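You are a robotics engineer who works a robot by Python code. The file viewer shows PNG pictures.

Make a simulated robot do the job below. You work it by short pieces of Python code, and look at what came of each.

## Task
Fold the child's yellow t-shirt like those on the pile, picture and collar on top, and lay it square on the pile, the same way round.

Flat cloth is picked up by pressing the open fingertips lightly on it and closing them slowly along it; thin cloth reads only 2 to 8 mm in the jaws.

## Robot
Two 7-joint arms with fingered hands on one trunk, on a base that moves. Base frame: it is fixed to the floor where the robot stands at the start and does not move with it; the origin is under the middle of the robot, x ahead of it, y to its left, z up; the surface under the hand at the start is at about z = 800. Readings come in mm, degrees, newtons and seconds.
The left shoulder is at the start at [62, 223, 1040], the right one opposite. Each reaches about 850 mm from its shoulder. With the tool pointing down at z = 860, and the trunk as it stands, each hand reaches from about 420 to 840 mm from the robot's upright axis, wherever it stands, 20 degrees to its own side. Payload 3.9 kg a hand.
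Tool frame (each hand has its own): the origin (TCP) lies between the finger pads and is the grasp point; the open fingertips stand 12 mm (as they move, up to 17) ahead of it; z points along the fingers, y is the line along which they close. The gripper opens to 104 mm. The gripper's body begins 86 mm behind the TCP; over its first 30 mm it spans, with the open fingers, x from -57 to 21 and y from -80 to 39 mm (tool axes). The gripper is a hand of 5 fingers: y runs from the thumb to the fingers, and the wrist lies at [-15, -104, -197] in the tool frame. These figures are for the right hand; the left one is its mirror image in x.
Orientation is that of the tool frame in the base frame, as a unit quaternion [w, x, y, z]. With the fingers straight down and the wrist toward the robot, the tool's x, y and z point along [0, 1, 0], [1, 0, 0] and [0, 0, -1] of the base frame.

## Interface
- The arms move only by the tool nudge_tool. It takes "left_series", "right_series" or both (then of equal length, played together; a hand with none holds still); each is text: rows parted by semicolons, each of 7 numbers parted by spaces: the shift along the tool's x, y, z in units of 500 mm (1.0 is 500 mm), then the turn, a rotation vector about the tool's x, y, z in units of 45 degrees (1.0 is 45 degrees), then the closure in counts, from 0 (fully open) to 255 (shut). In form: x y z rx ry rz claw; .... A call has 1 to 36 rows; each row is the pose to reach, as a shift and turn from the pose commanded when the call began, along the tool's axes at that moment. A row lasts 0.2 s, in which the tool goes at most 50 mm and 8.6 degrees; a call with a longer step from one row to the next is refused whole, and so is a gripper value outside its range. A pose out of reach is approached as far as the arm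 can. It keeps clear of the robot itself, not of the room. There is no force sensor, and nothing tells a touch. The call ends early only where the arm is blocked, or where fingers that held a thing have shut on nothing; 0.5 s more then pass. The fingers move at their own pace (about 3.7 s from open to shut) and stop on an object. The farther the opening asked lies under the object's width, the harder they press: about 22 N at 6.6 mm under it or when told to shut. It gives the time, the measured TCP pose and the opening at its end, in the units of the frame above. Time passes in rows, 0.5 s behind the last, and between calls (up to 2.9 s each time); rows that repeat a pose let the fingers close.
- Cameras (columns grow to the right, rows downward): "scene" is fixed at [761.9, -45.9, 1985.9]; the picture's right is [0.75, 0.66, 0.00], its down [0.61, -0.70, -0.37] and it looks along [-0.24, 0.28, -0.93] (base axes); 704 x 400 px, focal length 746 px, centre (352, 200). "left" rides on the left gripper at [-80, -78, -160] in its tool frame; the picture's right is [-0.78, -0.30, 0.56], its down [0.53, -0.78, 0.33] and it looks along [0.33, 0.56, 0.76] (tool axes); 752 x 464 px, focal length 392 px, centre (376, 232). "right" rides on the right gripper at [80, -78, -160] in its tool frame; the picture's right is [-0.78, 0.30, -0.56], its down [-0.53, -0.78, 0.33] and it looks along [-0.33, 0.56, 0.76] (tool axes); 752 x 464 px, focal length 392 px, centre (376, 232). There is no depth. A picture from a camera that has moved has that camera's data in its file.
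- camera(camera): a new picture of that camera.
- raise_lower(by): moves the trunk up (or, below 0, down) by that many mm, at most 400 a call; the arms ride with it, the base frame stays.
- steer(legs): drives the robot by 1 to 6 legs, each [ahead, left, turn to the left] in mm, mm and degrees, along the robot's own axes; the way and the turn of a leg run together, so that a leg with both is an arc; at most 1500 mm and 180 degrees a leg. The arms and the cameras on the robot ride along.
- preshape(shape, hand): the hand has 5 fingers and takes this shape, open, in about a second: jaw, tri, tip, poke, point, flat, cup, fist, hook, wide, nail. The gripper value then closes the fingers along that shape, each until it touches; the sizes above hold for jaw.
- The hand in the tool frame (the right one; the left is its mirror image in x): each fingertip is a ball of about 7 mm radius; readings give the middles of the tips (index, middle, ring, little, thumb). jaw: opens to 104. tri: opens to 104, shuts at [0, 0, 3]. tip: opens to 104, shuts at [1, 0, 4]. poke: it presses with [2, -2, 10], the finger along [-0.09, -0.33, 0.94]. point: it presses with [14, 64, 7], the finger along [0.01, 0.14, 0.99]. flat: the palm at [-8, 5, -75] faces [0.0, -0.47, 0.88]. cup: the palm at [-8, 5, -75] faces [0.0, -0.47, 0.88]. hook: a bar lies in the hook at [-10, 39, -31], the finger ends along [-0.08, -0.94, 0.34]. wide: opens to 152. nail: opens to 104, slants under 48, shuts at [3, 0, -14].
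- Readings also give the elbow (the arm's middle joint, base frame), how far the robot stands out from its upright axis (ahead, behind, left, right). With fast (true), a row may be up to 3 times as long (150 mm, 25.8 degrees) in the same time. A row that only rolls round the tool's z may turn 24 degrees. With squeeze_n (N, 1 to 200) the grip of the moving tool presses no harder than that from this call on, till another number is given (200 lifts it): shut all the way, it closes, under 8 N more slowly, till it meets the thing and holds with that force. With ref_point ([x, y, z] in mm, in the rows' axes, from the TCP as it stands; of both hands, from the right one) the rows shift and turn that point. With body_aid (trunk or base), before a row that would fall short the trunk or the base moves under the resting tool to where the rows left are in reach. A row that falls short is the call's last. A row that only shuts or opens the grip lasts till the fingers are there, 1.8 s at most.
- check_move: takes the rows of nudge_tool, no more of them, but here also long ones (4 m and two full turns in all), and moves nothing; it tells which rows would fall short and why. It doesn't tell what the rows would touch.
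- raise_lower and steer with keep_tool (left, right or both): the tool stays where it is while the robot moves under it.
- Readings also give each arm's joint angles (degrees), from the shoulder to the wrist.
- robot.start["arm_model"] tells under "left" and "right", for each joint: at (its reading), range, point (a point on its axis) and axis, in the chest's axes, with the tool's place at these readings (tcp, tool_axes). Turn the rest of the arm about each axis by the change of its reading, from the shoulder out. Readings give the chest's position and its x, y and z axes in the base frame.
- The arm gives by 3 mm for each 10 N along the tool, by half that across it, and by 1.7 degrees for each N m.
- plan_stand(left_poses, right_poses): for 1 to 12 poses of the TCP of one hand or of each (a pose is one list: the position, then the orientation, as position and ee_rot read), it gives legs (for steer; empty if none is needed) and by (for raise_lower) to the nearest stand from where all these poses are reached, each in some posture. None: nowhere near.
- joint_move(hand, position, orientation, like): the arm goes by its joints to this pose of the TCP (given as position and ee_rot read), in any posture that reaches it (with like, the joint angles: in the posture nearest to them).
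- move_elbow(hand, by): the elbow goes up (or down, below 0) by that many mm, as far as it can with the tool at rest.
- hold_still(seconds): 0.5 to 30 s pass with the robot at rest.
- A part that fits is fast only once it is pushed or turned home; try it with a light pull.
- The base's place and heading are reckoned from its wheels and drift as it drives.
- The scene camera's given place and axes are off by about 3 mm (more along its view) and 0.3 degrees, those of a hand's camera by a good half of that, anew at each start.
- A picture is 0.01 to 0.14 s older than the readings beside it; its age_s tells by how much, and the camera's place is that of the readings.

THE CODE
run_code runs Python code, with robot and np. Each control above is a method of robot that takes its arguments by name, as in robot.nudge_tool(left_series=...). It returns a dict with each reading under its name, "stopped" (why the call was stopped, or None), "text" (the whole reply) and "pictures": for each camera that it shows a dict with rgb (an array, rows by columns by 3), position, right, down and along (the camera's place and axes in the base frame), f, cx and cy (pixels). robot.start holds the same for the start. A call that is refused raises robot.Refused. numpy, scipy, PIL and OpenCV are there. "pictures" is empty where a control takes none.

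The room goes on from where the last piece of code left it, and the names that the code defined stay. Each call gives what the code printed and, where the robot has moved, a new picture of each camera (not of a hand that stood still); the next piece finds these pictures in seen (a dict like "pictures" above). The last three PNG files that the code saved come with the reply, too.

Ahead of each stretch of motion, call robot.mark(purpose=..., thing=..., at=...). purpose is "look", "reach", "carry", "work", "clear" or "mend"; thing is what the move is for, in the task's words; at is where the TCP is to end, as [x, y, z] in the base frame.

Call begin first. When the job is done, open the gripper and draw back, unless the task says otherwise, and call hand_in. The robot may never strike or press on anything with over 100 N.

Request:
begin()

```text
The code runs in /workdir/runs/start0.
clock: 0.0
left_position: [406.3, 335.9, 1082.3]
left_ee_rot: [0.0, 0.706, 0.708, -0.001]
left_gripper_width: 103.7
left_shape: jaw
left_fingertips: [[-6.2, 57.9, 3.3], [10.5, 58.6, 4.6], [28.5, 59.7, 0.3], [43.1, 57.6, -19.3], [-0.4, -58.6, 2.0]]
left_joint angles: [140.6, 75.6, -84.1, 117.4, 94.9, -97.6, 42.2]
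left_elbow: [138.0, 535.0, 1106.0]
right_position: [437.0, -11.2, 1115.1]
right_ee_rot: [0.0, 0.707, 0.707, 0.0]
right_gripper_width: 103.7
right_shape: jaw
right_fingertips: [[6.2, 57.7, 3.4], [-10.1, 59.1, 3.4], [-28.6, 58.1, -0.6], [-43.2, 56.1, -19.2], [-0.5, -59.3, 1.3]]
right_joint angles: [139.1, 20.7, -81.8, 101.4, -86.8, 98.2, -99.0]
right_elbow: [305.0, -320.0, 1238.0]
trunk travel left (down, up): [-165.0, 226.0]
robot x, y, heading: [1.3, 1.4, -0.1]
stands out: [510.0, 430.0, 610.0, 380.0]
chest position: [23.8, 1.6, 1046.4]
chest axes: [[0.9832, -0.0003, -0.1824], [0.0, 1.0, -0.0015], [0.1824, 0.0015, 0.9832]]
at 0 s; pictures: scene, right, left
```

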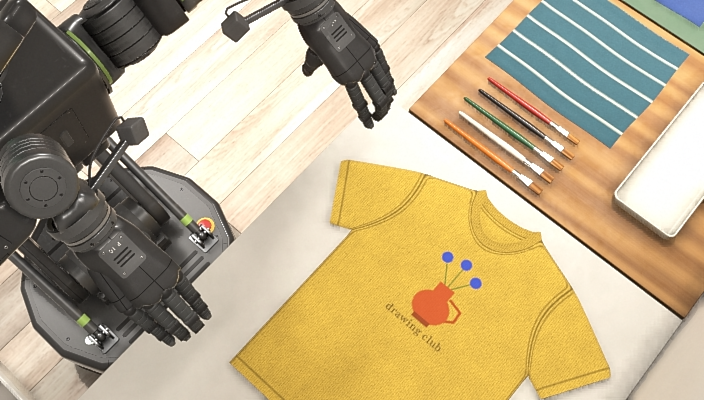

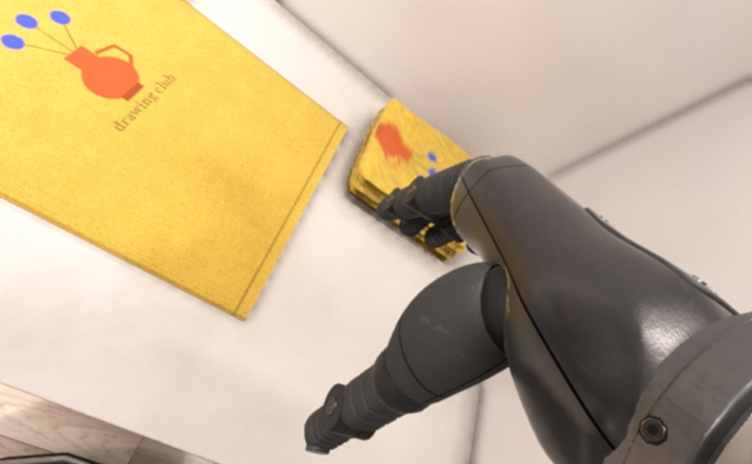

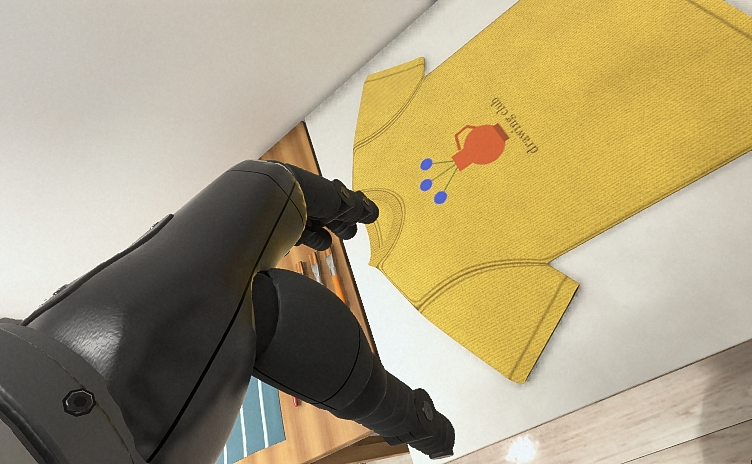

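```python
import numpy as np, cv2
from PIL import Image
print(robot.start.keys())
print(robot.start['text'] if 'text' in robot.start else '')
P0=robot.start['pictures']
for k,p in P0.items():
    print(k,{a:(np.round(b,3).tolist() if a!='rgb' else b.shape) for a,b in p.items()})
def ray(p,u,v):
    d=np.array(p['along'])+np.array(p['right'])*(u-p['cx'])/p['f']+np.array(p['down'])*(v-p['cy'])/p['f']
    return np.array(p['position'],float),d
def unp(p,u,v,z=800):
    o,d=ray(p,u,v); t=(z-o[2])/d[2]; return o+t*d
def proj(p,X):
    X=np.array(X,float)-np.array(p['position']); z=X@np.array(p['along'])
    return np.stack([p['cx']+p['f']*(X@np.array(p['right']))/z,p['cy']+p['f']*(X@np.array(p['down']))/z],-1)
def ortho(p,x0=300,x1=1200,y0=-700,y1=600,z=800,s=1.0):
    # image: up = +x, left=+y
    xs=np.arange(x1,x0,-1/s); ys=np.arange(y1,y0,-1/s)
    X,Y=np.meshgrid(xs,ys,indexing='ij')
    W=np.stack([X,Y,np.full_like(X,z)],-1)
    uv=proj(p,W).astype(np.float32)
    dep=(W-np.array(p['position']))@np.array(p['along'])
    uv[dep<=0]=-100
    im=cv2.remap(np.ascontiguousarray(p['rgb']).astype(np.uint8),uv[...,0],uv[...,1],cv2.INTER_CUBIC)
    return im
def grid(im,x0,x1,y0,y1,s,step=100):
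    im=im.copy()
    for x in range(int(np.ceil(x0/step)*step),int(x1)+1,step):
        r=int((x1-x)*s); 
        ov=im.copy(); cv2.line(ov,(0,r),(im.shape[1],r),(0,0,255),1); im=cv2.addWeighted(ov,.35,im,.65,0); cv2.putText(im,str(x),(2,r-2),0,0.4,(255,0,0),1)
    for y in range(int(np.ceil(y0/step)*step),int(y1)+1,step):
        c=int((y1-y)*s); ov=im.copy(); cv2.line(ov,(c,0),(c,im.shape[0]),(0,0,255),1); im=cv2.addWeighted(ov,.35,im,.65,0); cv2.putText(im,str(y),(c+2,12),0,0.4,(255,0,0),1)
    return im
def og(p,name,x0=300,x1=1200,y0=-700,y1=600,z=800,s=1.0,step=100):
    im=grid(ortho(p,x0,x1,y0,y1,z,s),x0,x1,y0,y1,s,step); Image.fromarray(im).save(name); return im
for k in P0: og(P0[k],f'o_{k}.png')
print(robot.start['arm_model'])
```

```text
dict_keys(['stopped', 'text', 'clock', 'left_position', 'left_ee_rot', 'left_gripper_width', 'left_shape', 'left_fingertips', 'left_joint angles', 'left_elbow', 'right_position', 'right_ee_rot', 'right_gripper_width', 'right_shape', 'right_fingertips', 'right_joint angles', 'right_elbow', 'trunk travel left (down, up)', 'robot x, y, heading', 'stands out', 'chest position', 'chest axes', 'pictures', 'arm_model'])
clock: 0.0
left_position: [406.3, 335.9, 1082.3]
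left_ee_rot: [0.0, 0.706, 0.708, -0.001]
left_gripper_width: 103.7
left_shape: jaw
left_fingertips: [[-6.2, 57.9, 3.3], [10.5, 58.6, 4.6], [28.5, 59.7, 0.3], [43.1, 57.6, -19.3], [-0.4, -58.6, 2.0]]
left_joint angles: [140.6, 75.6, -84.1, 117.4, 94.9, -97.6, 42.2]
left_elbow: [138.0, 535.0, 1106.0]
right_position: [437.0, -11.2, 1115.1]
right_ee_rot: [0.0, 0.707, 0.707, 0.0]
right_gripper_width: 103.7
right_shape: jaw
right_fingertips: [[6.2, 57.7, 3.4], [-10.1, 59.1, 3.4], [-28.6, 58.1, -0.6], [-43.2, 56.1, -19.2], [-0.5, -59.3, 1.3]]
right_joint angles: [139.1, 20.7, -81.8, 101.4, -86.8, 98.2, -99.0]
right_elbow: [305.0, -320.0, 1238.0]
trunk travel left (down, up): [-165.0, 226.0]
robot x, y, heading: [1.3, 1.4, -0.1]
stands out: [510.0, 430.0, 610.0, 380.0]
chest position: [23.8, 1.6, 1046.4]
chest axes: [[0.9832, -0.0003, -0.1824], [0.0, 1.0, -0.0015], [0.1824, 0.0015, 0.9832]]
scene {'position': [761.9, -45.9, 1985.9], 'right': [0.752, 0.659, 0.0], 'down': [0.612, -0.699, -0.369], 'along': [-0.243, 0.277, -0.93], 'f': 746.4, 'cx': 352.0, 'cy': 200.0, 'age_s': 0.1, 'rgb': (400, 704, 3)}
right {'position': [359.2, 68.6, 1275.5], 'right': [0.298, -0.775, 0.558], 'down': [-0.777, -0.536, -0.33], 'along': [0.555, -0.335, -0.761], 'f': 392.4, 'cx': 376.0, 'cy': 232.0, 'age_s': 0.119, 'rgb': (464, 752, 3)}
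left {'position': [328.4, 255.6, 1243.2], 'right': [-0.295, -0.779, -0.553], 'down': [-0.779, 0.531, -0.333], 'along': [0.553, 0.332, -0.764], 'f': 392.4, 'cx': 376.0, 'cy': 232.0, 'age_s': 0.098, 'rgb': (464, 752, 3)}
{'left': {'at': [140.62, 75.61, -84.13, 117.37, 94.86, -97.61, 42.25], 'range': [[-66.0, 170.0], [-23.0, 147.0], [-147.0, 147.0], [2.0, 144.0], [-164.0, 164.0], [-115.0, 115.0], [-172.0, 172.0]], 'point': [[38.6, 151.9, 0.7], [38.6, 221.4, 0.8], [54.0, 316.6, 19.8], [100.7, 533.7, 80.5], [147.0, 484.2, 152.3], [229.2, 347.3, 281.9], [269.7, 347.4, 244.7]], 'axis': [[0.0003, -1.0, -0.0015], [-0.7737, -0.0012, 0.6335], [-0.1572, -0.9684, -0.1938], [0.8324, -0.0244, -0.5536], [-0.3996, 0.6658, -0.6301], [-0.4531, -0.741, -0.4956], [-0.737, -0.0015, 0.6759]], 'slides': [False, False, False, False, False, False, False], 'tcp': [367.8, 332.6, 106.9], 'tool_axes': [[-0.0018, 1.0, 0.0002], [0.9833, 0.0017, 0.1818], [0.1818, 0.0005, -0.9833]]}, 'right': {'at': [139.08, 20.72, -81.81, 101.37, -86.75, 98.23, -98.96], 'range': [[-66.0, 170.0], [-23.0, 147.0], [-147.0, 147.0], [2.0, 144.0], [-164.0, 164.0], [-115.0, 115.0], [-172.0, 172.0]], 'point': [[38.7, -155.1, 0.2], [38.7, -224.7, 0.1], [98.8, -259.5, 69.6], [241.6, -322.4, 238.9], [253.8, -231.1, 274.8], [253.4, -30.2, 318.6], [294.0, -30.1, 281.5]], 'axis': [[0.0003, -1.0, -0.0015], [0.7564, 0.0012, -0.6541], [0.6118, -0.3547, 0.707], [-0.7817, -0.1344, 0.609], [-0.0019, 0.977, 0.2132], [-0.667, 0.1576, -0.7282], [0.7377, 0.0023, -0.6752]], 'slides': [False, False, False, False, False, False, False], 'tcp': [392.2, -14.7, 143.9], 'tool_axes': [[-0.0004, 1.0, 0.0029], [0.9832, -0.0001, 0.1828], [0.1828, 0.0029, -0.9831]]}}
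at 0 s; pictures: o_scene.png, o_right.png, o_left.png
```

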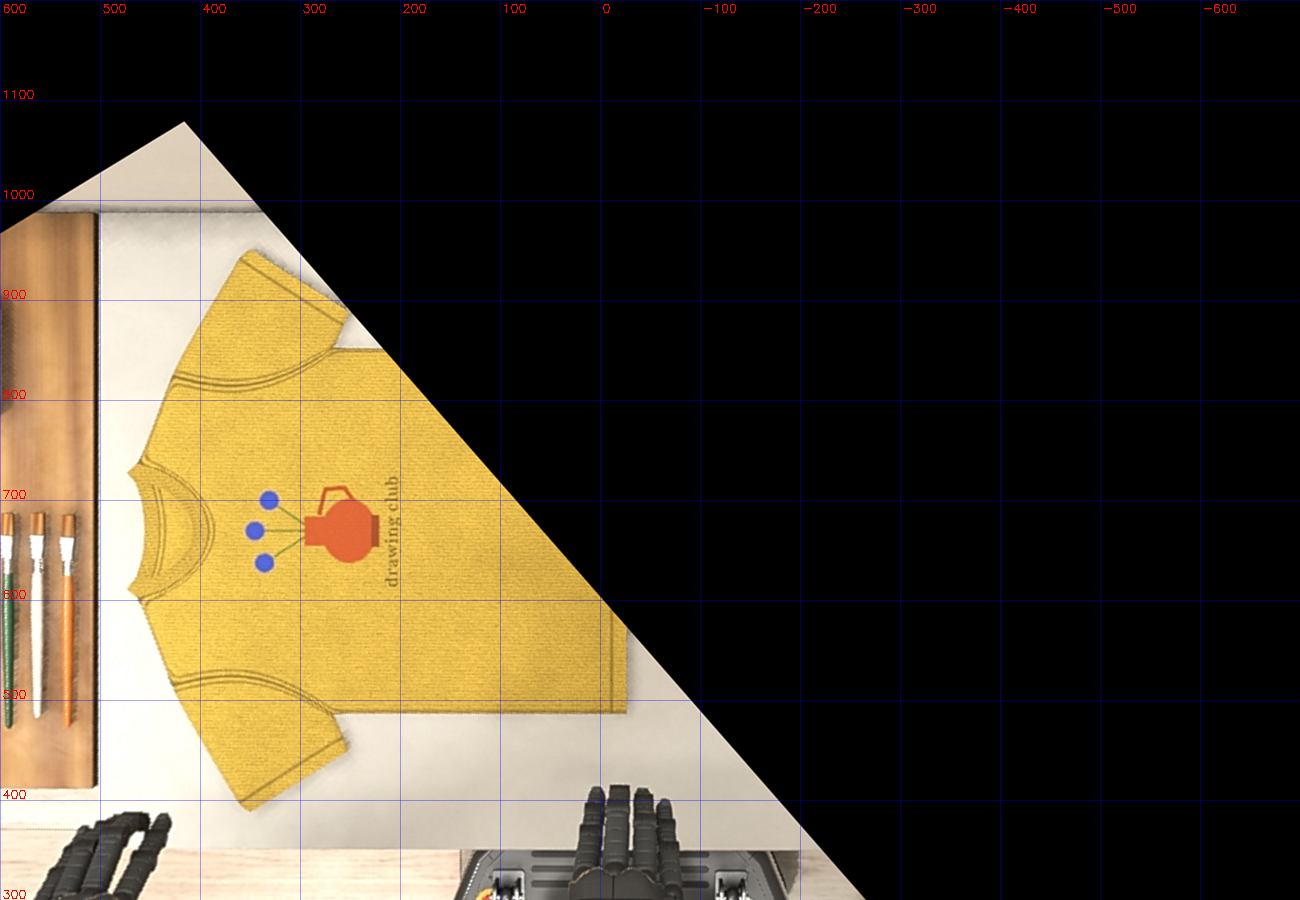

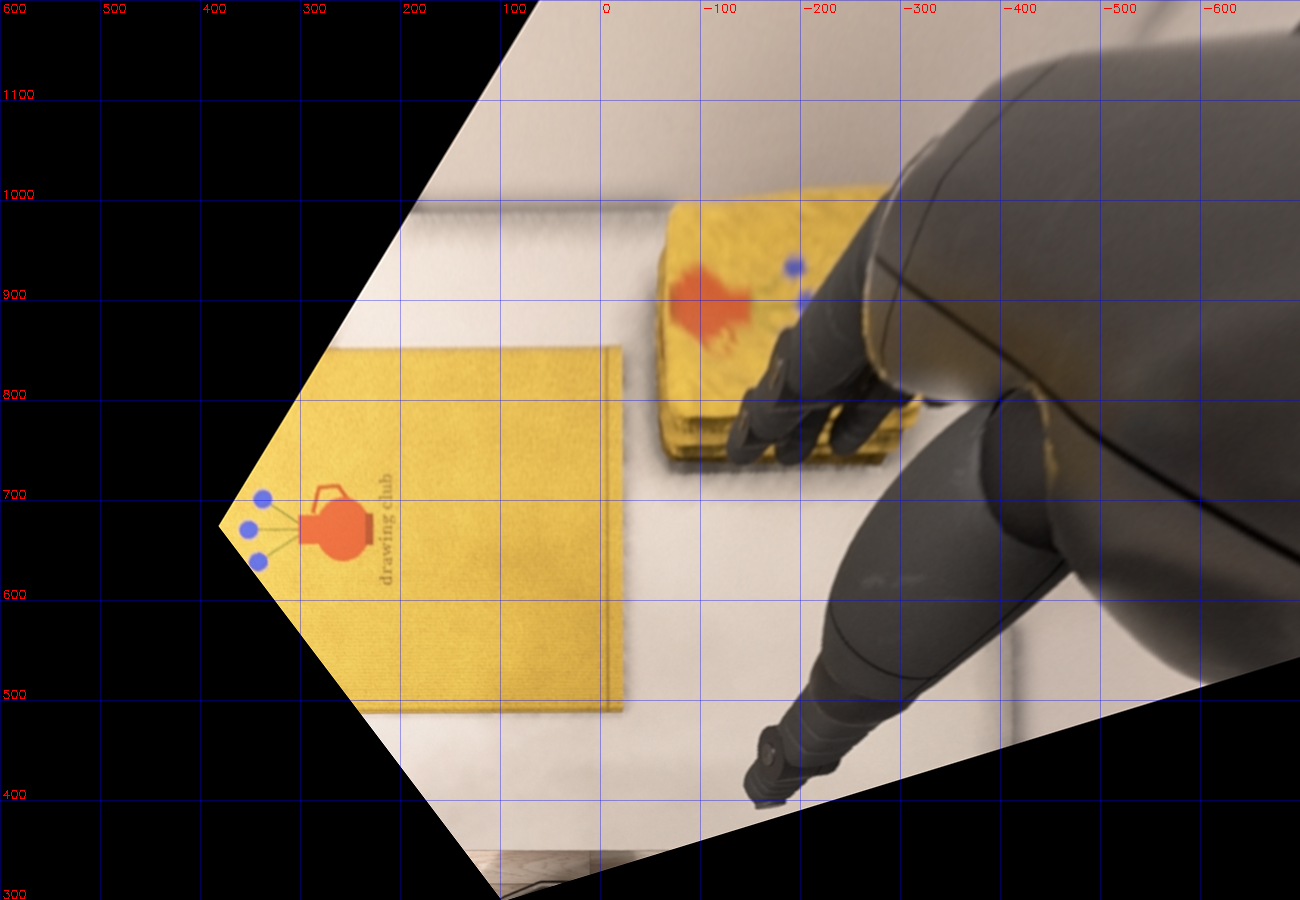

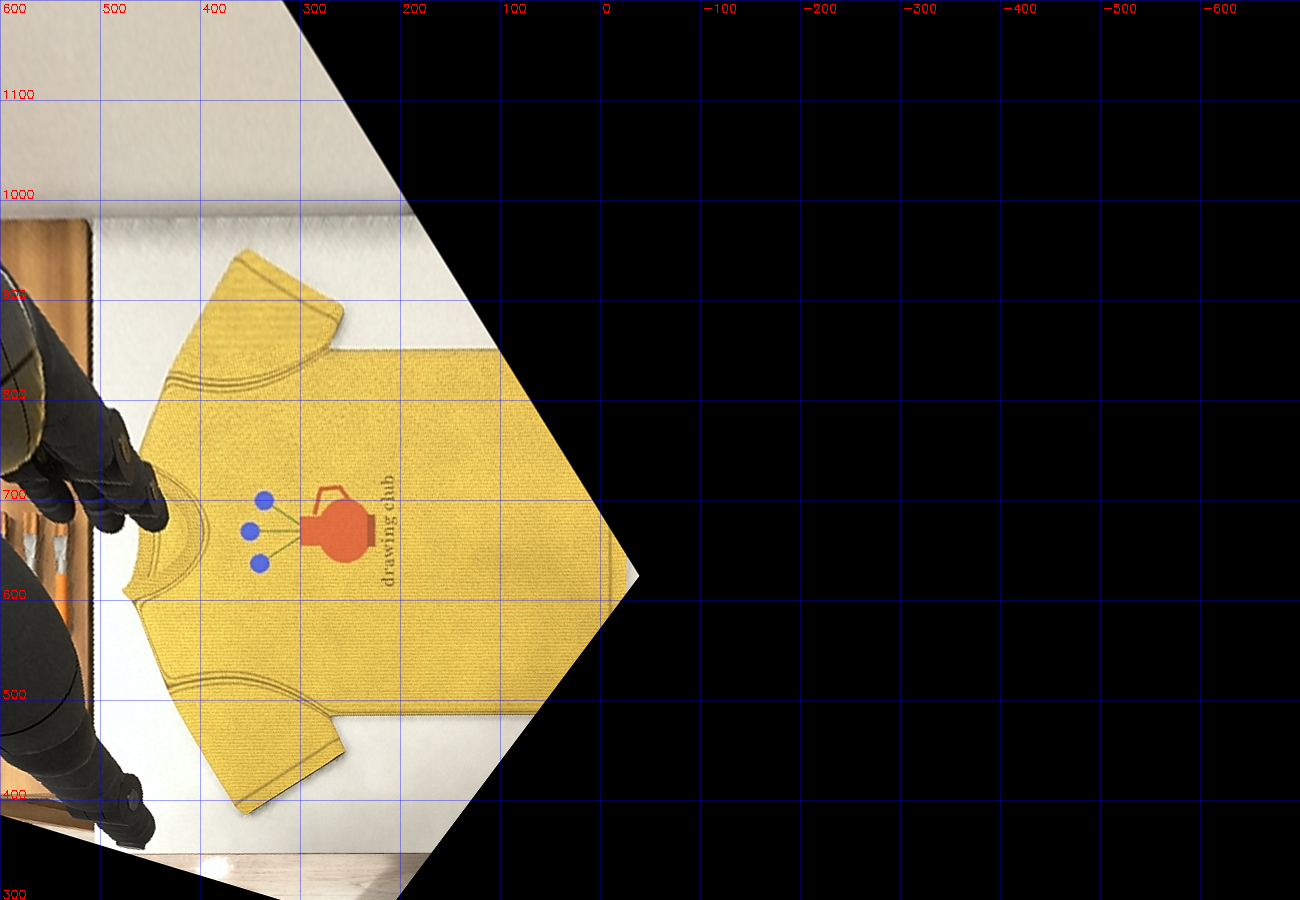

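```python
def crop(p,box,s,name):
    im=Image.fromarray(np.array(p['rgb']).astype(np.uint8)).crop(box); im=im.resize((int(im.width*s),int(im.height*s)),Image.BICUBIC); im.save(name)
crop(P0['right'],(320,70,520,290),5,'a.png')
crop(P0['scene'],(0,0,704,400),2,'b.png')
crop(P0['right'],(0,0,752,464),2,'c.png')
print(unp(P0['scene'],0,365,0),unp(P0['scene'],30,399,0))
for uv in [(550,178),(752,75),(480,395),(473,460)]:
    print(uv,ray(P0['right'],*uv), unp(P0['right'],*uv))
```

```text
[-146.33296931 -414.98523191    0.        ] [ -19.16877415 -419.34917762    0.        ]
(550, 178) (array([ 359.2,   68.6, 1275.5]), array([ 0.79391804, -0.60497676, -0.46845902])) [1165.05069794 -545.4696101   800.        ]
(752, 75) (array([ 359.2,   68.6, 1275.5]), array([ 1.15096544, -0.86308328, -0.09456325])) [ 6146.69205452 -4271.31104391   800.        ]
(480, 395) (array([ 359.2,   68.6, 1275.5]), array([ 0.31127125, -0.76328308, -0.75064072])) [ 556.37752649 -414.90841133  800.        ]
(473, 460) (array([ 359.2,   68.6, 1275.5]), array([ 0.17728935, -0.83828155, -0.81530637])) [ 462.59804493 -420.29949952  800.        ]
at 0 s; pictures: a.png, b.png, c.png
```

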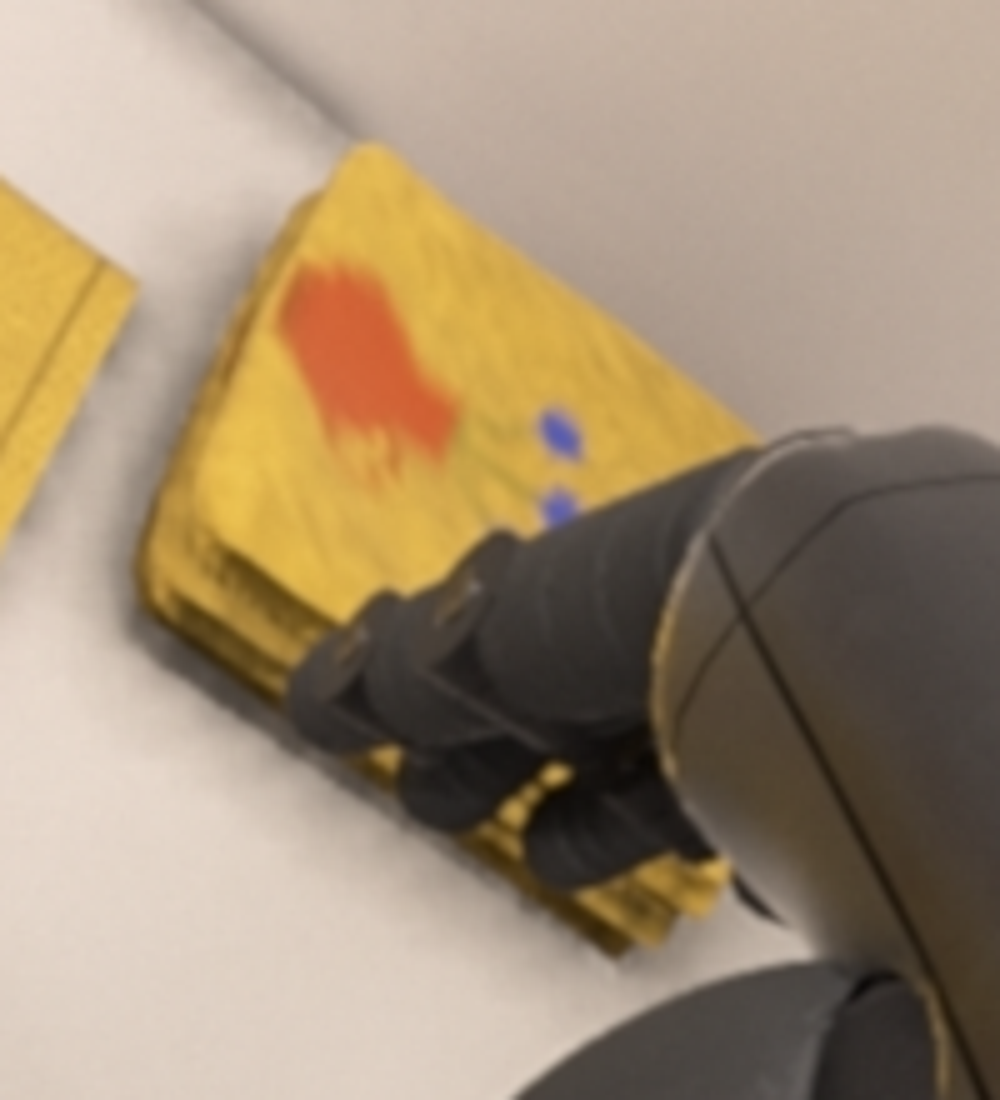

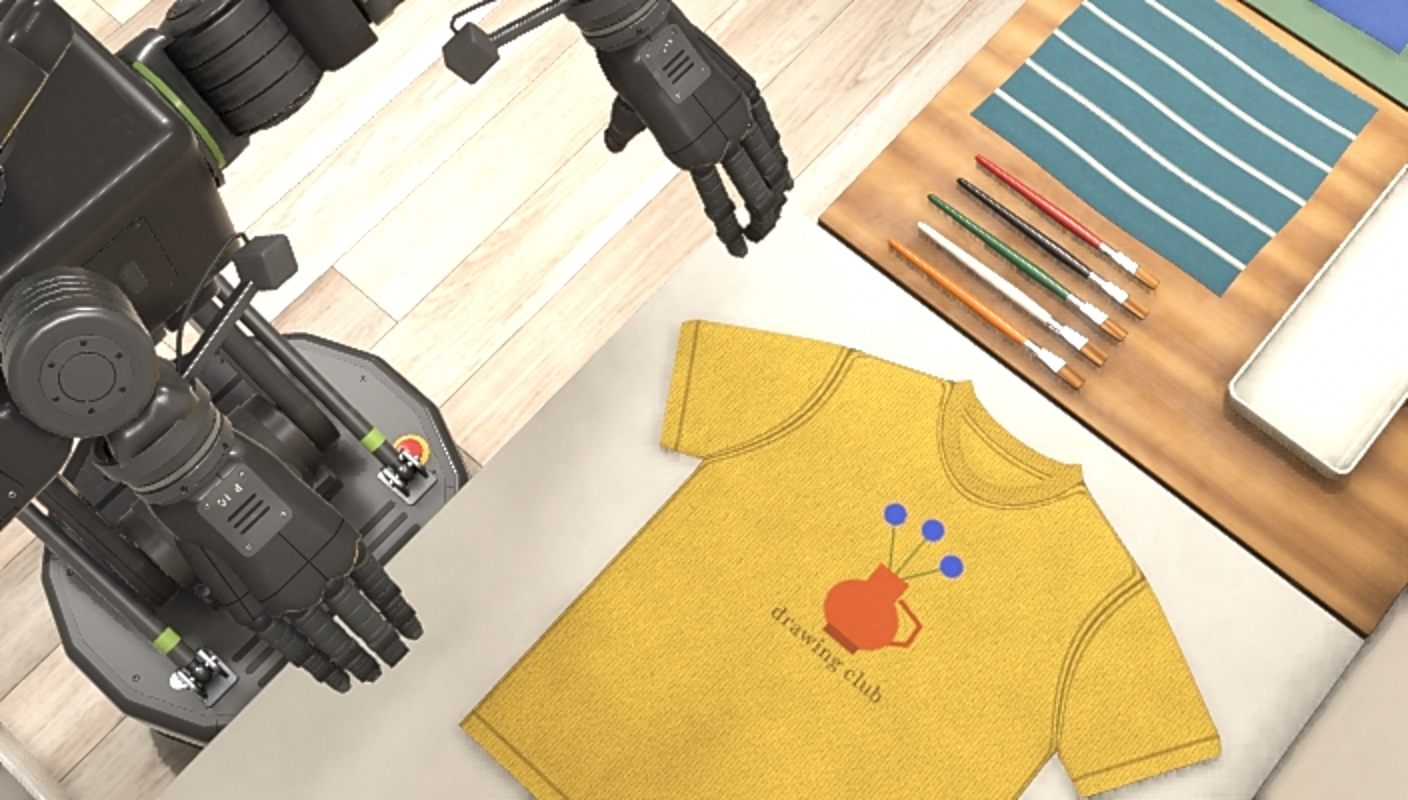

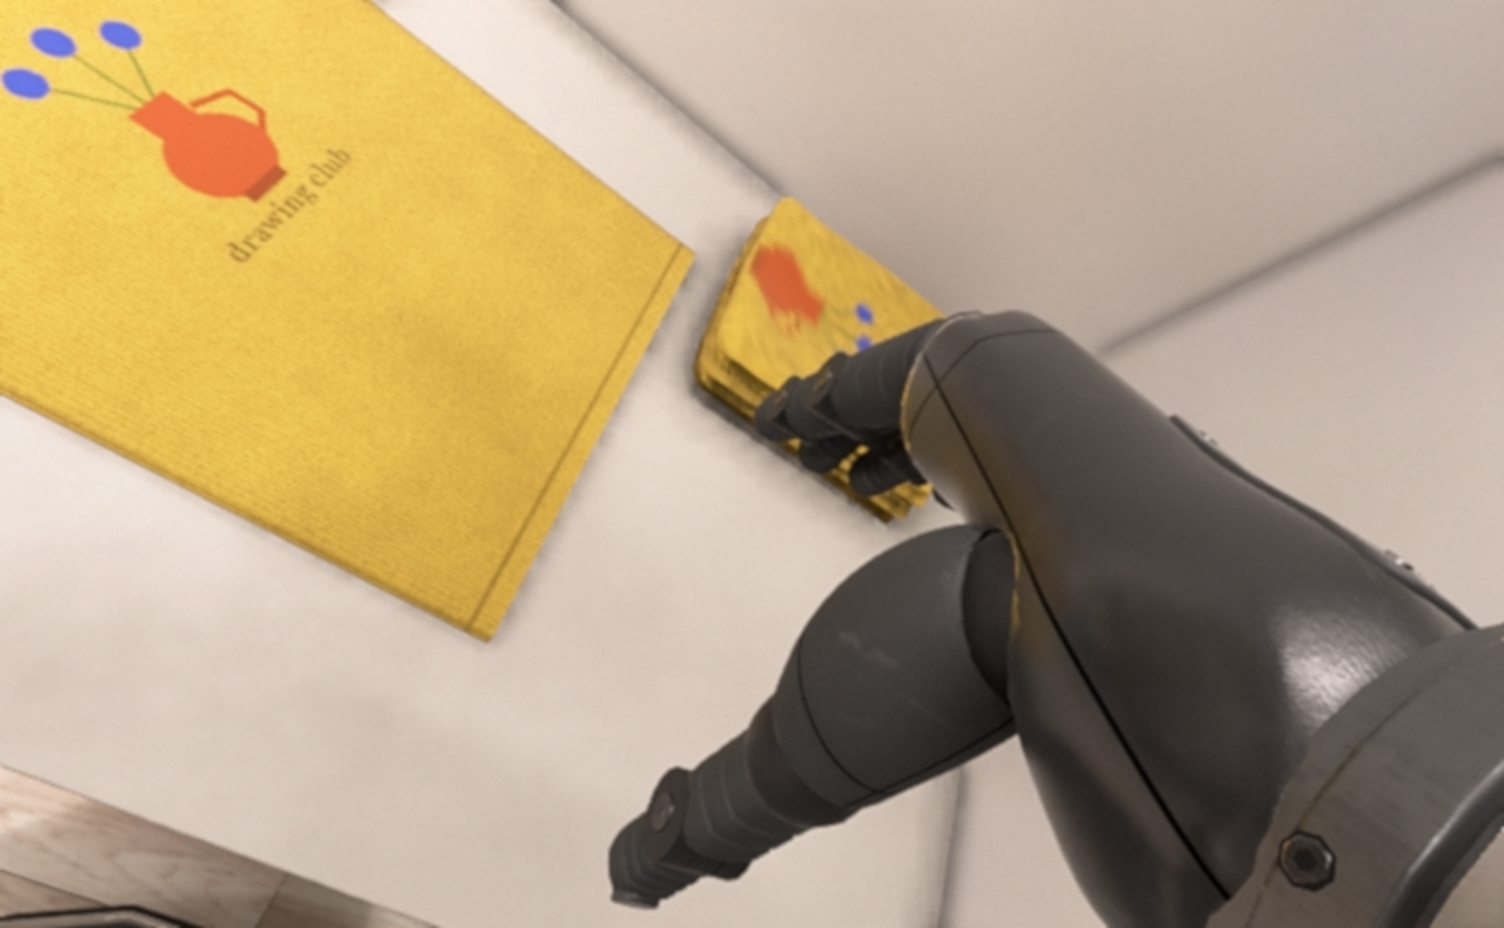

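```python
def blobs(p,kind):
    a=np.array(p['rgb']).astype(int)
    if kind=='blue': m=(a[...,2]-a[...,0]>25)&(a[...,2]-a[...,1]>25)
    else: m=(a[...,0]-a[...,1]>85)&(a[...,1]<135)&(a[...,0]>170)
    n,l,st,c=cv2.connectedComponentsWithStats(m.astype(np.uint8))
    return [(np.round(c[i]+0.5,1),st[i,4]) for i in range(1,n) if st[i,4]>8]
for k in P0:
    for kind in ['blue','red']:
        print(k,kind,[(c.tolist(),int(s),np.round(unp(P0[k],*c,802)[:2],1).tolist()) for c,s in blobs(P0[k],kind)])
og(P0['right'],'a.png',680,1000,-340,0,845,3,50)
og(P0['right'],'b.png',680,1000,-340,0,800,3,50)
```

```text
scene blue [([687.4, 9.3], 693, [675.1, 1020.1]), ([447.8, 257.2], 84, [639.0, 335.3]), ([466.4, 265.2], 88, [670.7, 344.7]), ([475.7, 283.3], 90, [701.1, 330.4])]
scene red [([520.0, 100.0], 200, [552.6, 652.8]), ([464.6, 136.4], 14, [522.5, 529.4]), ([487.6, 154.3], 31, [574.3, 528.4]), ([206.7, 223.6], 53, [296.5, 113.9]), ([433.8, 305.7], 1273, [673.0, 256.3])]
right blue [([60.4, 17.5], 186, [699.8, 335.9]), ([26.6, 21.4], 211, [669.0, 350.1]), ([12.7, 41.9], 242, [637.1, 340.5]), ([432.0, 157.0], 28, [930.3, -194.2]), ([431.9, 172.4], 19, [895.5, -204.4])]
right red [([106.4, 49.1], 42, [699.9, 282.3]), ([106.7, 74.7], 2252, [669.2, 261.2]), ([392.5, 142.2], 697, [892.1, -106.6])]
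left blue [([426.4, 164.4], 95, [696.8, 335.5]), ([426.1, 185.0], 102, [666.3, 349.6]), ([440.5, 197.8], 116, [634.2, 340.0])]
left red [([480.7, 146.9], 1470, [666.6, 260.5]), ([457.8, 141.9], 26, [696.9, 282.0]), ([340.0, 288.5], 28, [599.6, 534.0])]
at 0 s; pictures: a.png, b.png
```

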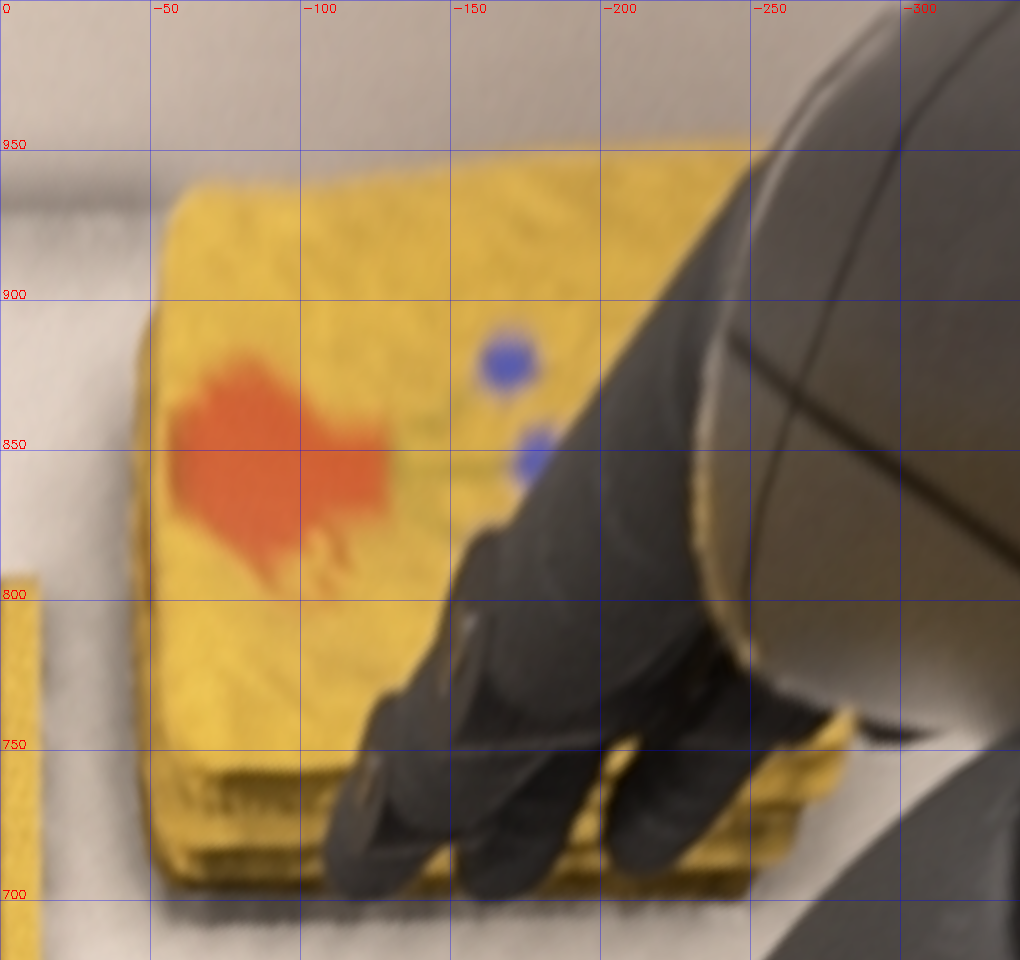

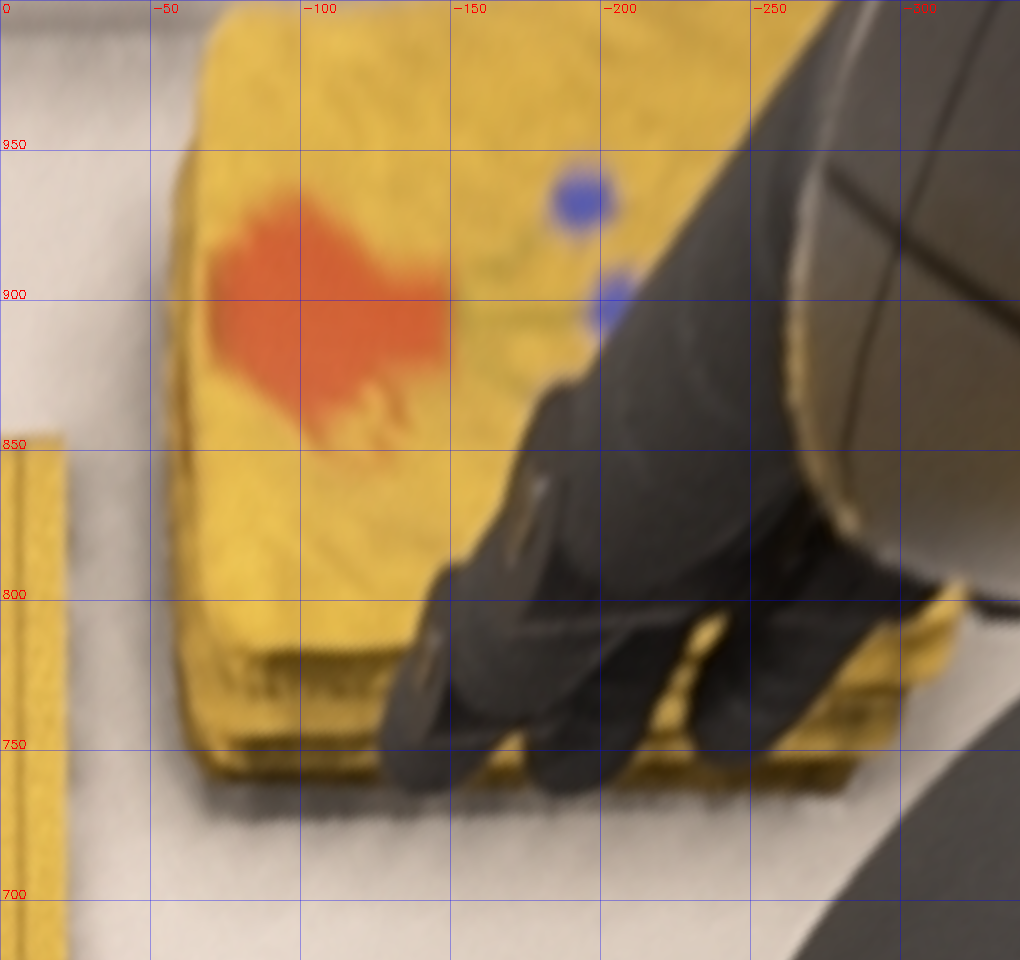

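```python
from scipy.spatial.transform import Rotation as Ro, Slerp
from scipy.optimize import least_squares
AM=robot.start['arm_model']
last=robot.start
def q2R(q): return Ro.from_quat([q[1],q[2],q[3],q[0]])
def R2q(R):
    q=R.as_quat(); return [float(q[3]),float(q[0]),float(q[1]),float(q[2])]
R0=Ro.from_matrix(np.array([[0,1,0],[1,0,0],[0,0,-1]]).T)
def ori(yaw=0,tilt=0,roll=0):
    # yaw about base z; tilt>0: fingers point forward (along the closing line); roll about the hand's forward line
    return Ro.from_euler('z',yaw,degrees=True)*Ro.from_euler('y',-tilt,degrees=True)*Ro.from_euler('x',roll,degrees=True)*R0
def fk(h,q,C=None):
    m=AM[h]; R=np.eye(3); t=np.zeros(3); pts=[]
    for i in range(7):
        a=np.array(m['axis'][i]); p=np.array(m['point'][i])
        pts.append(R@p+t)
        Ri=Ro.from_rotvec(a/np.linalg.norm(a)*np.radians(q[i]-m['at'][i])).as_matrix()
        t=t+R@(p-Ri@p); R=R@Ri
    p=R@np.array(m['tcp'])+t; A=R@np.array(m['tool_axes']).T
    if C is None: C=chest()
    cp,cA=C
    return cp+cA@p, cA@A, np.array([cp+cA@x for x in pts])
def chest(dx=0,dy=0,dz=0,yaw=0,r=None):
    r=r or last
    cp=np.array(r['chest position'],float); cA=np.array(r['chest axes']).T
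    b=np.array(r['robot x, y, heading'][:2]+[0.])
    Z=Ro.from_euler('z',yaw,degrees=True).as_matrix()
    return b+Z@(cp-b)+np.array([dx,dy,dz]), Z@cA
def ik(h,p,R,q0,C=None,w=0.02):
    rg=np.array(AM[h]['range']); q0=np.clip(np.array(q0,float),rg[:,0]+1.01,rg[:,1]-1.01)
    def f(q):
        a,A,_=fk(h,q,C)
        return np.r_[a-p, 300*(Ro.from_matrix(A)*R.inv()).as_rotvec(), w*(q-q0)]
    s=least_squares(f,q0,bounds=(rg[:,0]+1,rg[:,1]-1))
    return s.x,np.linalg.norm(s.fun[:6]),fk(h,s.x,C)[2]
for h in ['left','right']:
    p,A,pts=fk(h,last[h+'_joint angles']); print(h,p.round(1),pts.round(0).tolist())
C=chest(dy=210)
for h,y in [('left',415),('right',10)]:
    q=last[h+'_joint angles']
    for x,z,t in [(600,1000,0),(768,880,0),(768,815,0),(775,1000,15),(850,1120,35),(915,1195,45),(800,1130,45),(650,980,40),(500,830,35),(480,830,35)]:
        q,e,pts=ik(h,np.array([x,y,z]),ori(0,t),q,C); print(h,x,z,t,'err %.1f'%e,q.round(0),'elbow',pts[3].round(0),'wrist',pts[5].round(0))
```

```text
left [ 404.8  334.  1083.9] [[62.0, 153.0, 1040.0], [62.0, 223.0, 1040.0], [81.0, 318.0, 1056.0], [138.0, 535.0, 1106.0], [196.0, 486.0, 1169.0], [300.0, 349.0, 1281.0], [334.0, 349.0, 1237.0]]
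right [ 435.6  -12.8 1116.5] [[62.0, -154.0, 1040.0], [62.0, -223.0, 1040.0], [134.0, -258.0, 1097.0], [305.0, -320.0, 1238.0], [323.0, -229.0, 1271.0], [331.0, -28.0, 1313.0], [364.0, -28.0, 1270.0]]
left 600 1000 0 err 0.0 [122.  44. -92.  93.  78. -78.  51.] elbow [ 294.  646. 1131.] wrist [ 496.  430. 1197.]
left 768 880 0 err 0.0 [105.  20. -93.  42.  78. -58.  26.] elbow [ 376.  525. 1064.] wrist [ 664.  430. 1077.]
left 768 815 0 err 0.0 [ 99.  20. -94.  42.  76. -52.  28.] elbow [ 377.  526. 1032.] wrist [ 664.  430. 1012.]
left 775 1000 15 err 0.0 [114.  27. -92.  56.  69. -55.  37.] elbow [ 356.  562. 1109.] wrist [ 623.  430. 1164.]
left 850 1120 35 err 0.0 [118.  15. -90.  32.  68. -39.  28.] elbow [ 369.  498. 1135.] wrist [ 651.  430. 1222.]
left 915 1195 45 err 42.0 [118.   3. -82.   7.  72. -24.  11.] elbow [ 374.  431. 1143.] wrist [ 661.  429. 1237.]
left 800 1130 45 err 75.8 [119.   1. -78.   3.  77. -33.   2.] elbow [ 372.  421. 1147.] wrist [ 660.  432. 1241.]
left 650 980 40 err 223.9 [113.   2. -77.   3.  80. -49.  -3.] elbow [ 381.  426. 1115.] wrist [ 677.  442. 1179.]
left 500 830 35 err 346.5 [ 90.  17. -59.   3. 111. -54. -50.] elbow [377. 514. 994.] wrist [660. 607. 942.]
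left 480 830 35 err 361.6 [ 80.  24. -53.   3. 135. -60. -78.] elbow [353. 552. 945.] wrist [610. 678. 846.]
right 600 1000 0 err 0.0 [ 123.   43.  -93.   93. -102.   77. -128.] elbow [ 296. -224. 1133.] wrist [ 495.   -5. 1197.]
right 768 880 0 err 0.0 [ 105.   19.  -93.   42. -101.   58. -153.] elbow [ 377. -102. 1065.] wrist [ 663.   -5. 1077.]
right 768 815 0 err 0.0 [ 100.   19.  -95.   42. -104.   52. -151.] elbow [ 377. -103. 1033.] wrist [ 664.   -5. 1012.]
right 775 1000 15 err 0.0 [ 114.   26.  -93.   56. -111.   55. -142.] elbow [ 356. -139. 1111.] wrist [ 623.   -5. 1163.]
right 850 1120 35 err 0.0 [ 118.   15.  -91.   32. -112.   39. -151.] elbow [ 370.  -76. 1135.] wrist [ 651.   -5. 1222.]
right 915 1195 45 err 42.0 [ 118.    3.  -83.    7. -108.   24. -168.] elbow [ 374.   -9. 1142.] wrist [ 661.   -5. 1237.]
right 800 1130 45 err 0.0 [ 111.   31.  -78.   67. -146.   46. -127.] elbow [ 348. -163. 1096.] wrist [ 587.   -5. 1196.]
right 650 980 40 err 0.0 [  96.   52.  -80.  113. -162.   64. -105.] elbow [ 280. -258. 1026.] wrist [ 443.   -5. 1064.]
right 500 830 35 err 48.5 [ 134.   33. -146.  137. -163.   80.  -49.] elbow [ 306. -180. 1181.] wrist [314.  36. 968.]
right 480 830 35 err 49.6 [ 133.   32. -146.  141. -163.   85.  -47.] elbow [ 309. -176. 1181.] wrist [293.  39. 968.]
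at 0 s; pictures: none, as the robot has not moved
```

```python
def pose(p,R): return [float(x) for x in p]+R2q(R)
seq=[(768,815,0),(850,1120,40),(925,1180,60),(515,835,25)]
L=[pose((x,415,z),ori(0,t)) for x,z,t in seq]; Rr=[pose((x,10,z),ori(0,t)) for x,z,t in seq]
r=robot.plan_stand(left_poses=L,right_poses=Rr); print(r['text'])
# final placing
for yl,yr in [(-90,-90),(-70,-70),(-90,-45)]:
    L=[pose((915,-300,1100),ori(yl,20)),pose((915,-75,875),ori(yl,20))]; Rr=[pose((770,-300,1100),ori(yr,20)),pose((770,-75,875),ori(yr,20))]
    r=robot.plan_stand(left_poses=L,right_poses=Rr); print(yl,yr,r['text'])
print(unp(P0['scene'],400,0,0),unp(P0['scene'],200,0,0),unp(P0['scene'],480,10,0))
og(P0['scene'],'a.png',-500,500,-500,900,250,0.8)
og(P0['right'],'b.png',100,500,-300,300,250,1.5)
```

```text
legs: [[225.0, 150.0, 0.0]]
by: 200.0
-90 -90 legs: [[375.0, 0.0, 0.0], [0.0, 0.0, -15.0]]
by: 200.0
-70 -70 legs: [[375.0, 0.0, 0.0], [0.0, 0.0, -15.0]]
by: 200.0
-90 -45 legs: [[375.0, -75.0, 0.0], [0.0, 0.0, -15.0]]
by: 200.0
[-9.53317094e+01  1.16655624e+03 -2.27373675e-13] [-5.77298696e+02  7.44546869e+02 -2.27373675e-13] [ 120.87799654 1304.92659878    0.        ]
at 0 s; pictures: scene, a.png, b.png
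```

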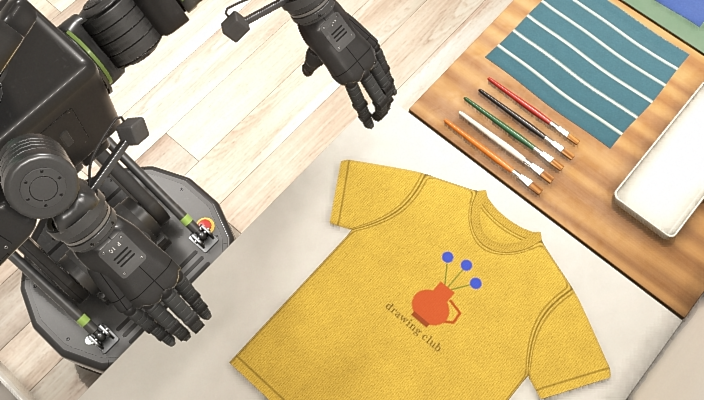

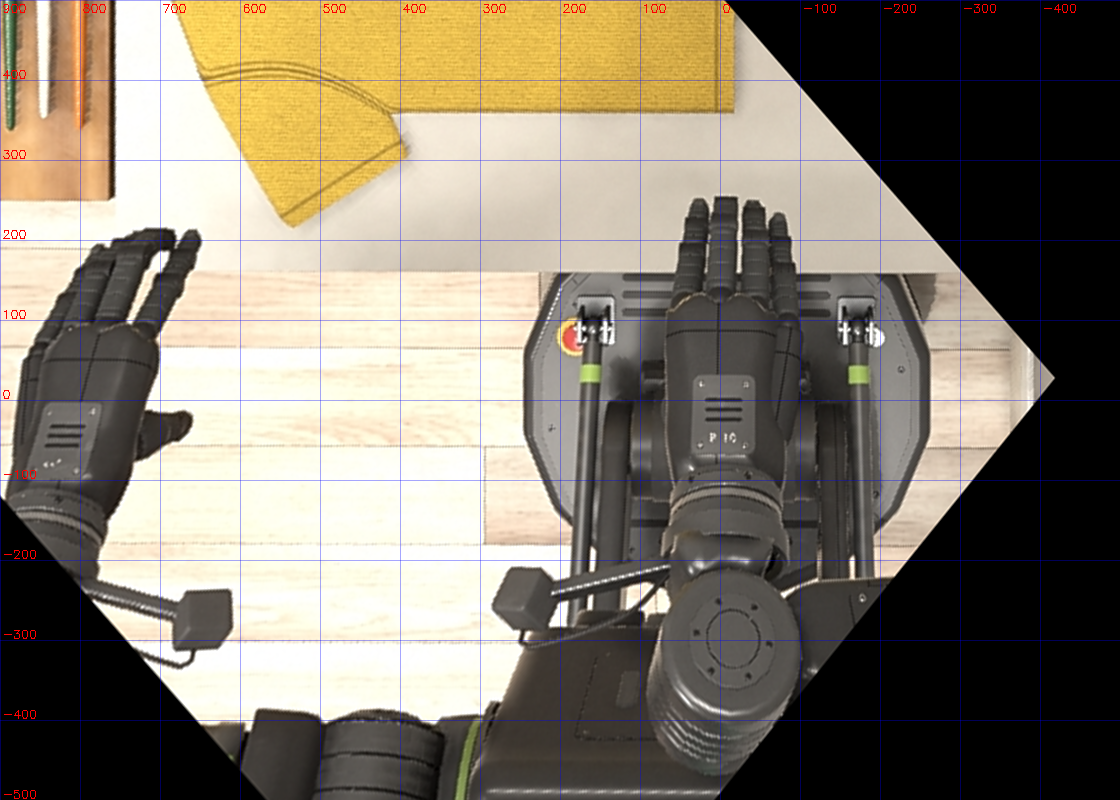

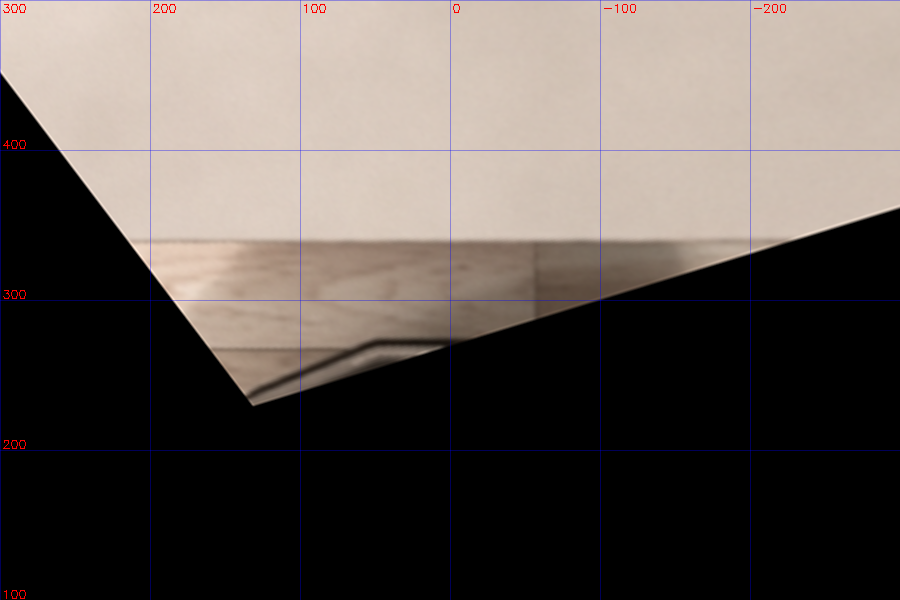

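```python
cmd={h:(np.array(last[h+'_position'],float),q2R(last[h+'_ee_rot'])) for h in ['left','right']}
def row(h,p,R,c):
    p0,Rc=cmd[h]
    d=Rc.inv().apply(np.array(p,float)-p0)/500; rv=np.degrees((Rc.inv()*R).as_rotvec())/45
    return ' '.join('%.5f'%v for v in np.r_[d,rv])+' %d'%int(round(c))
for x in [800,850,900,950,1000,1050]:
    r=robot.check_move(left_series=row('left',(x,230,860),ori(0,0),0)); print(x,r['text'])
for x in [850,900,950]:
    r=robot.check_move(left_series=row('left',(x,230,1180),ori(0,60),0)); print(x,r['text'])
for x in [520,480,440]:
    r=robot.check_move(left_series=row('left',(x,205,835),ori(0,25),0)); print(x,r['text'])
```

```text
800 every row is in reach
left fingertips at the last pose, as now bent (base frame): [[857.0, 222.0, 859.0], [858.0, 239.0, 858.0], [859.0, 256.0, 862.0], [856.0, 271.0, 881.0], [740.0, 229.0, 860.0]]
850 left hand would fall short: row 1 (row 1: the arm is stretched; short by 61.0 mm and 0.0 degrees; no clear posture reaches the last pose from here; it does with the base 100.0 mm ahead and 0.0 to the left; with body_aid the robot looks for a place from which the rows are in reach)
left fingertips at the last pose, as now bent (base frame): [[907.0, 222.0, 859.0], [908.0, 239.0, 858.0], [909.0, 256.0, 862.0], [906.0, 271.0, 881.0], [790.0, 229.0, 860.0]]
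900 left hand would fall short: row 1 (row 1: the arm is stretched; short by 118.0 mm and 0.0 degrees; no clear posture reaches the last pose from here; it does with the base 200.0 mm ahead and 0.0 to the left; with body_aid the robot looks for a place from which the rows are in reach)
left fingertips at the last pose, as now bent (base frame): [[957.0, 222.0, 859.0], [958.0, 239.0, 858.0], [959.0, 256.0, 862.0], [956.0, 271.0, 881.0], [840.0, 228.0, 860.0]]
950 left hand would fall short: row 1 (row 1: the arm is stretched; short by 174.0 mm and 0.0 degrees; no clear posture reaches the last pose from here; it does with the base 200.0 mm ahead and 0.0 to the left; with body_aid the robot looks for a place from which the rows are in reach)
left fingertips at the last pose, as now bent (base frame): [[1007.0, 222.0, 859.0], [1008.0, 239.0, 858.0], [1009.0, 256.0, 862.0], [1006.0, 271.0, 881.0], [890.0, 228.0, 860.0]]
1000 left hand would fall short: row 1 (row 1: the arm is stretched; short by 229.0 mm and 0.0 degrees; no clear posture reaches the last pose from here; it does with the base 300.0 mm ahead and 0.0 to the left; with body_aid the robot looks for a place from which the rows are in reach)
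left fingertips at the last pose, as now bent (base frame): [[1057.0, 222.0, 859.0], [1058.0, 239.0, 858.0], [1059.0, 256.0, 862.0], [1056.0, 271.0, 881.0], [940.0, 228.0, 860.0]]
1050 left hand would fall short: row 1 (row 1: the arm is stretched; short by 283.0 mm and 0.0 degrees; no clear posture reaches the last pose from here; it does with the base 300.0 mm ahead and 0.0 to the left; with body_aid the robot looks for a place from which the rows are in reach)
left fingertips at the last pose, as now bent (base frame): [[1107.0, 222.0, 859.0], [1108.0, 239.0, 858.0], [1109.0, 256.0, 862.0], [1106.0, 271.0, 881.0], [990.0, 228.0, 860.0]]
850 every row is in reach
left fingertips at the last pose, as now bent (base frame): [[880.0, 222.0, 1230.0], [882.0, 239.0, 1231.0], [879.0, 256.0, 1234.0], [861.0, 271.0, 1240.0], [821.0, 228.0, 1129.0]]
900 every row is in reach
left fingertips at the last pose, as now bent (base frame): [[930.0, 222.0, 1230.0], [932.0, 239.0, 1231.0], [929.0, 256.0, 1234.0], [911.0, 271.0, 1240.0], [871.0, 228.0, 1129.0]]
950 left hand would fall short: row 1 (row 1: the arm is stretched; short by 59.0 mm and 6.0 degrees; no clear posture reaches the last pose from here; it does with the base 100.0 mm ahead and 0.0 to the left; with body_aid the robot looks for a place from which the rows are in reach)
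left fingertips at the last pose, as now bent (base frame): [[980.0, 222.0, 1230.0], [982.0, 239.0, 1231.0], [979.0, 256.0, 1234.0], [961.0, 271.0, 1240.0], [921.0, 228.0, 1130.0]]
520 every row is in reach
left fingertips at the last pose, as now bent (base frame): [[573.0, 198.0, 858.0], [574.0, 215.0, 858.0], [573.0, 232.0, 862.0], [563.0, 247.0, 878.0], [466.0, 204.0, 810.0]]
480 every row is in reach
left fingertips at the last pose, as now bent (base frame): [[533.0, 198.0, 858.0], [534.0, 215.0, 858.0], [533.0, 232.0, 862.0], [523.0, 247.0, 878.0], [426.0, 204.0, 810.0]]
440 left hand would fall short: row 1 (row 1: joint 4 at its end (1 is at the shoulder); short by 128.0 mm and 11.0 degrees; the last pose is in reach with the trunk moved by 50.0 mm; with body_aid the robot looks for a place from which the rows are in reach)
left fingertips at the last pose, as now bent (base frame): [[493.0, 198.0, 858.0], [494.0, 215.0, 858.0], [493.0, 232.0, 862.0], [483.0, 247.0, 878.0], [386.0, 204.0, 810.0]]
at 0 s; pictures: scene
```

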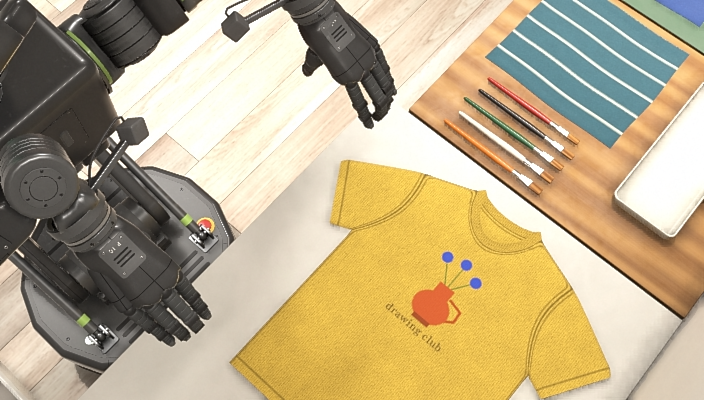

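```python
def sync(r):
    global last
    last=r
    for h in ['left','right']: cmd[h]=(np.array(r[h+'_position'],float),q2R(r[h+'_ee_rot']))
robot.mark(purpose='reach',thing="yellow t-shirt, far fold line at shoulder and hem",at=[768,415,815])
r=robot.steer(legs=[[40,210,0]]); sync(r); print(r['text'])
```

```text
clock: 2.2
left_position: [447.5, 548.3, 1081.2]
left_ee_rot: [0.001, 0.706, 0.708, -0.003]
left_gripper_width: 103.7
left_shape: jaw
left_fingertips: [[-6.2, 57.9, 3.3], [10.5, 58.6, 4.6], [28.5, 59.7, 0.3], [43.1, 57.6, -19.3], [-0.4, -58.6, 2.0]]
left_joint angles: [140.5, 75.7, -84.2, 117.3, 94.9, -97.6, 42.2]
left_elbow: [179.0, 747.0, 1106.0]
right_position: [477.3, 200.9, 1114.8]
right_ee_rot: [0.001, 0.708, 0.706, -0.002]
right_gripper_width: 103.7
right_shape: jaw
right_fingertips: [[6.2, 57.7, 3.4], [-10.1, 59.1, 3.4], [-28.6, 58.1, -0.6], [-43.2, 56.1, -19.2], [-0.5, -59.3, 1.3]]
right_joint angles: [139.1, 20.6, -81.8, 101.3, -86.7, 98.3, -99.0]
right_elbow: [345.0, -109.1, 1238.0]
trunk travel left (down, up): [-165.0, 226.0]
robot x, y, heading: [43.9, 212.9, -0.2]
stands out: [510.0, 430.0, 610.0, 380.0]
chest position: [64.4, 214.2, 1046.3]
chest axes: [[0.9832, -0.0024, -0.1827], [0.002, 1.0, -0.0026], [0.1827, 0.0022, 0.9832]]
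at 2 s; pictures: scene, right, left
```

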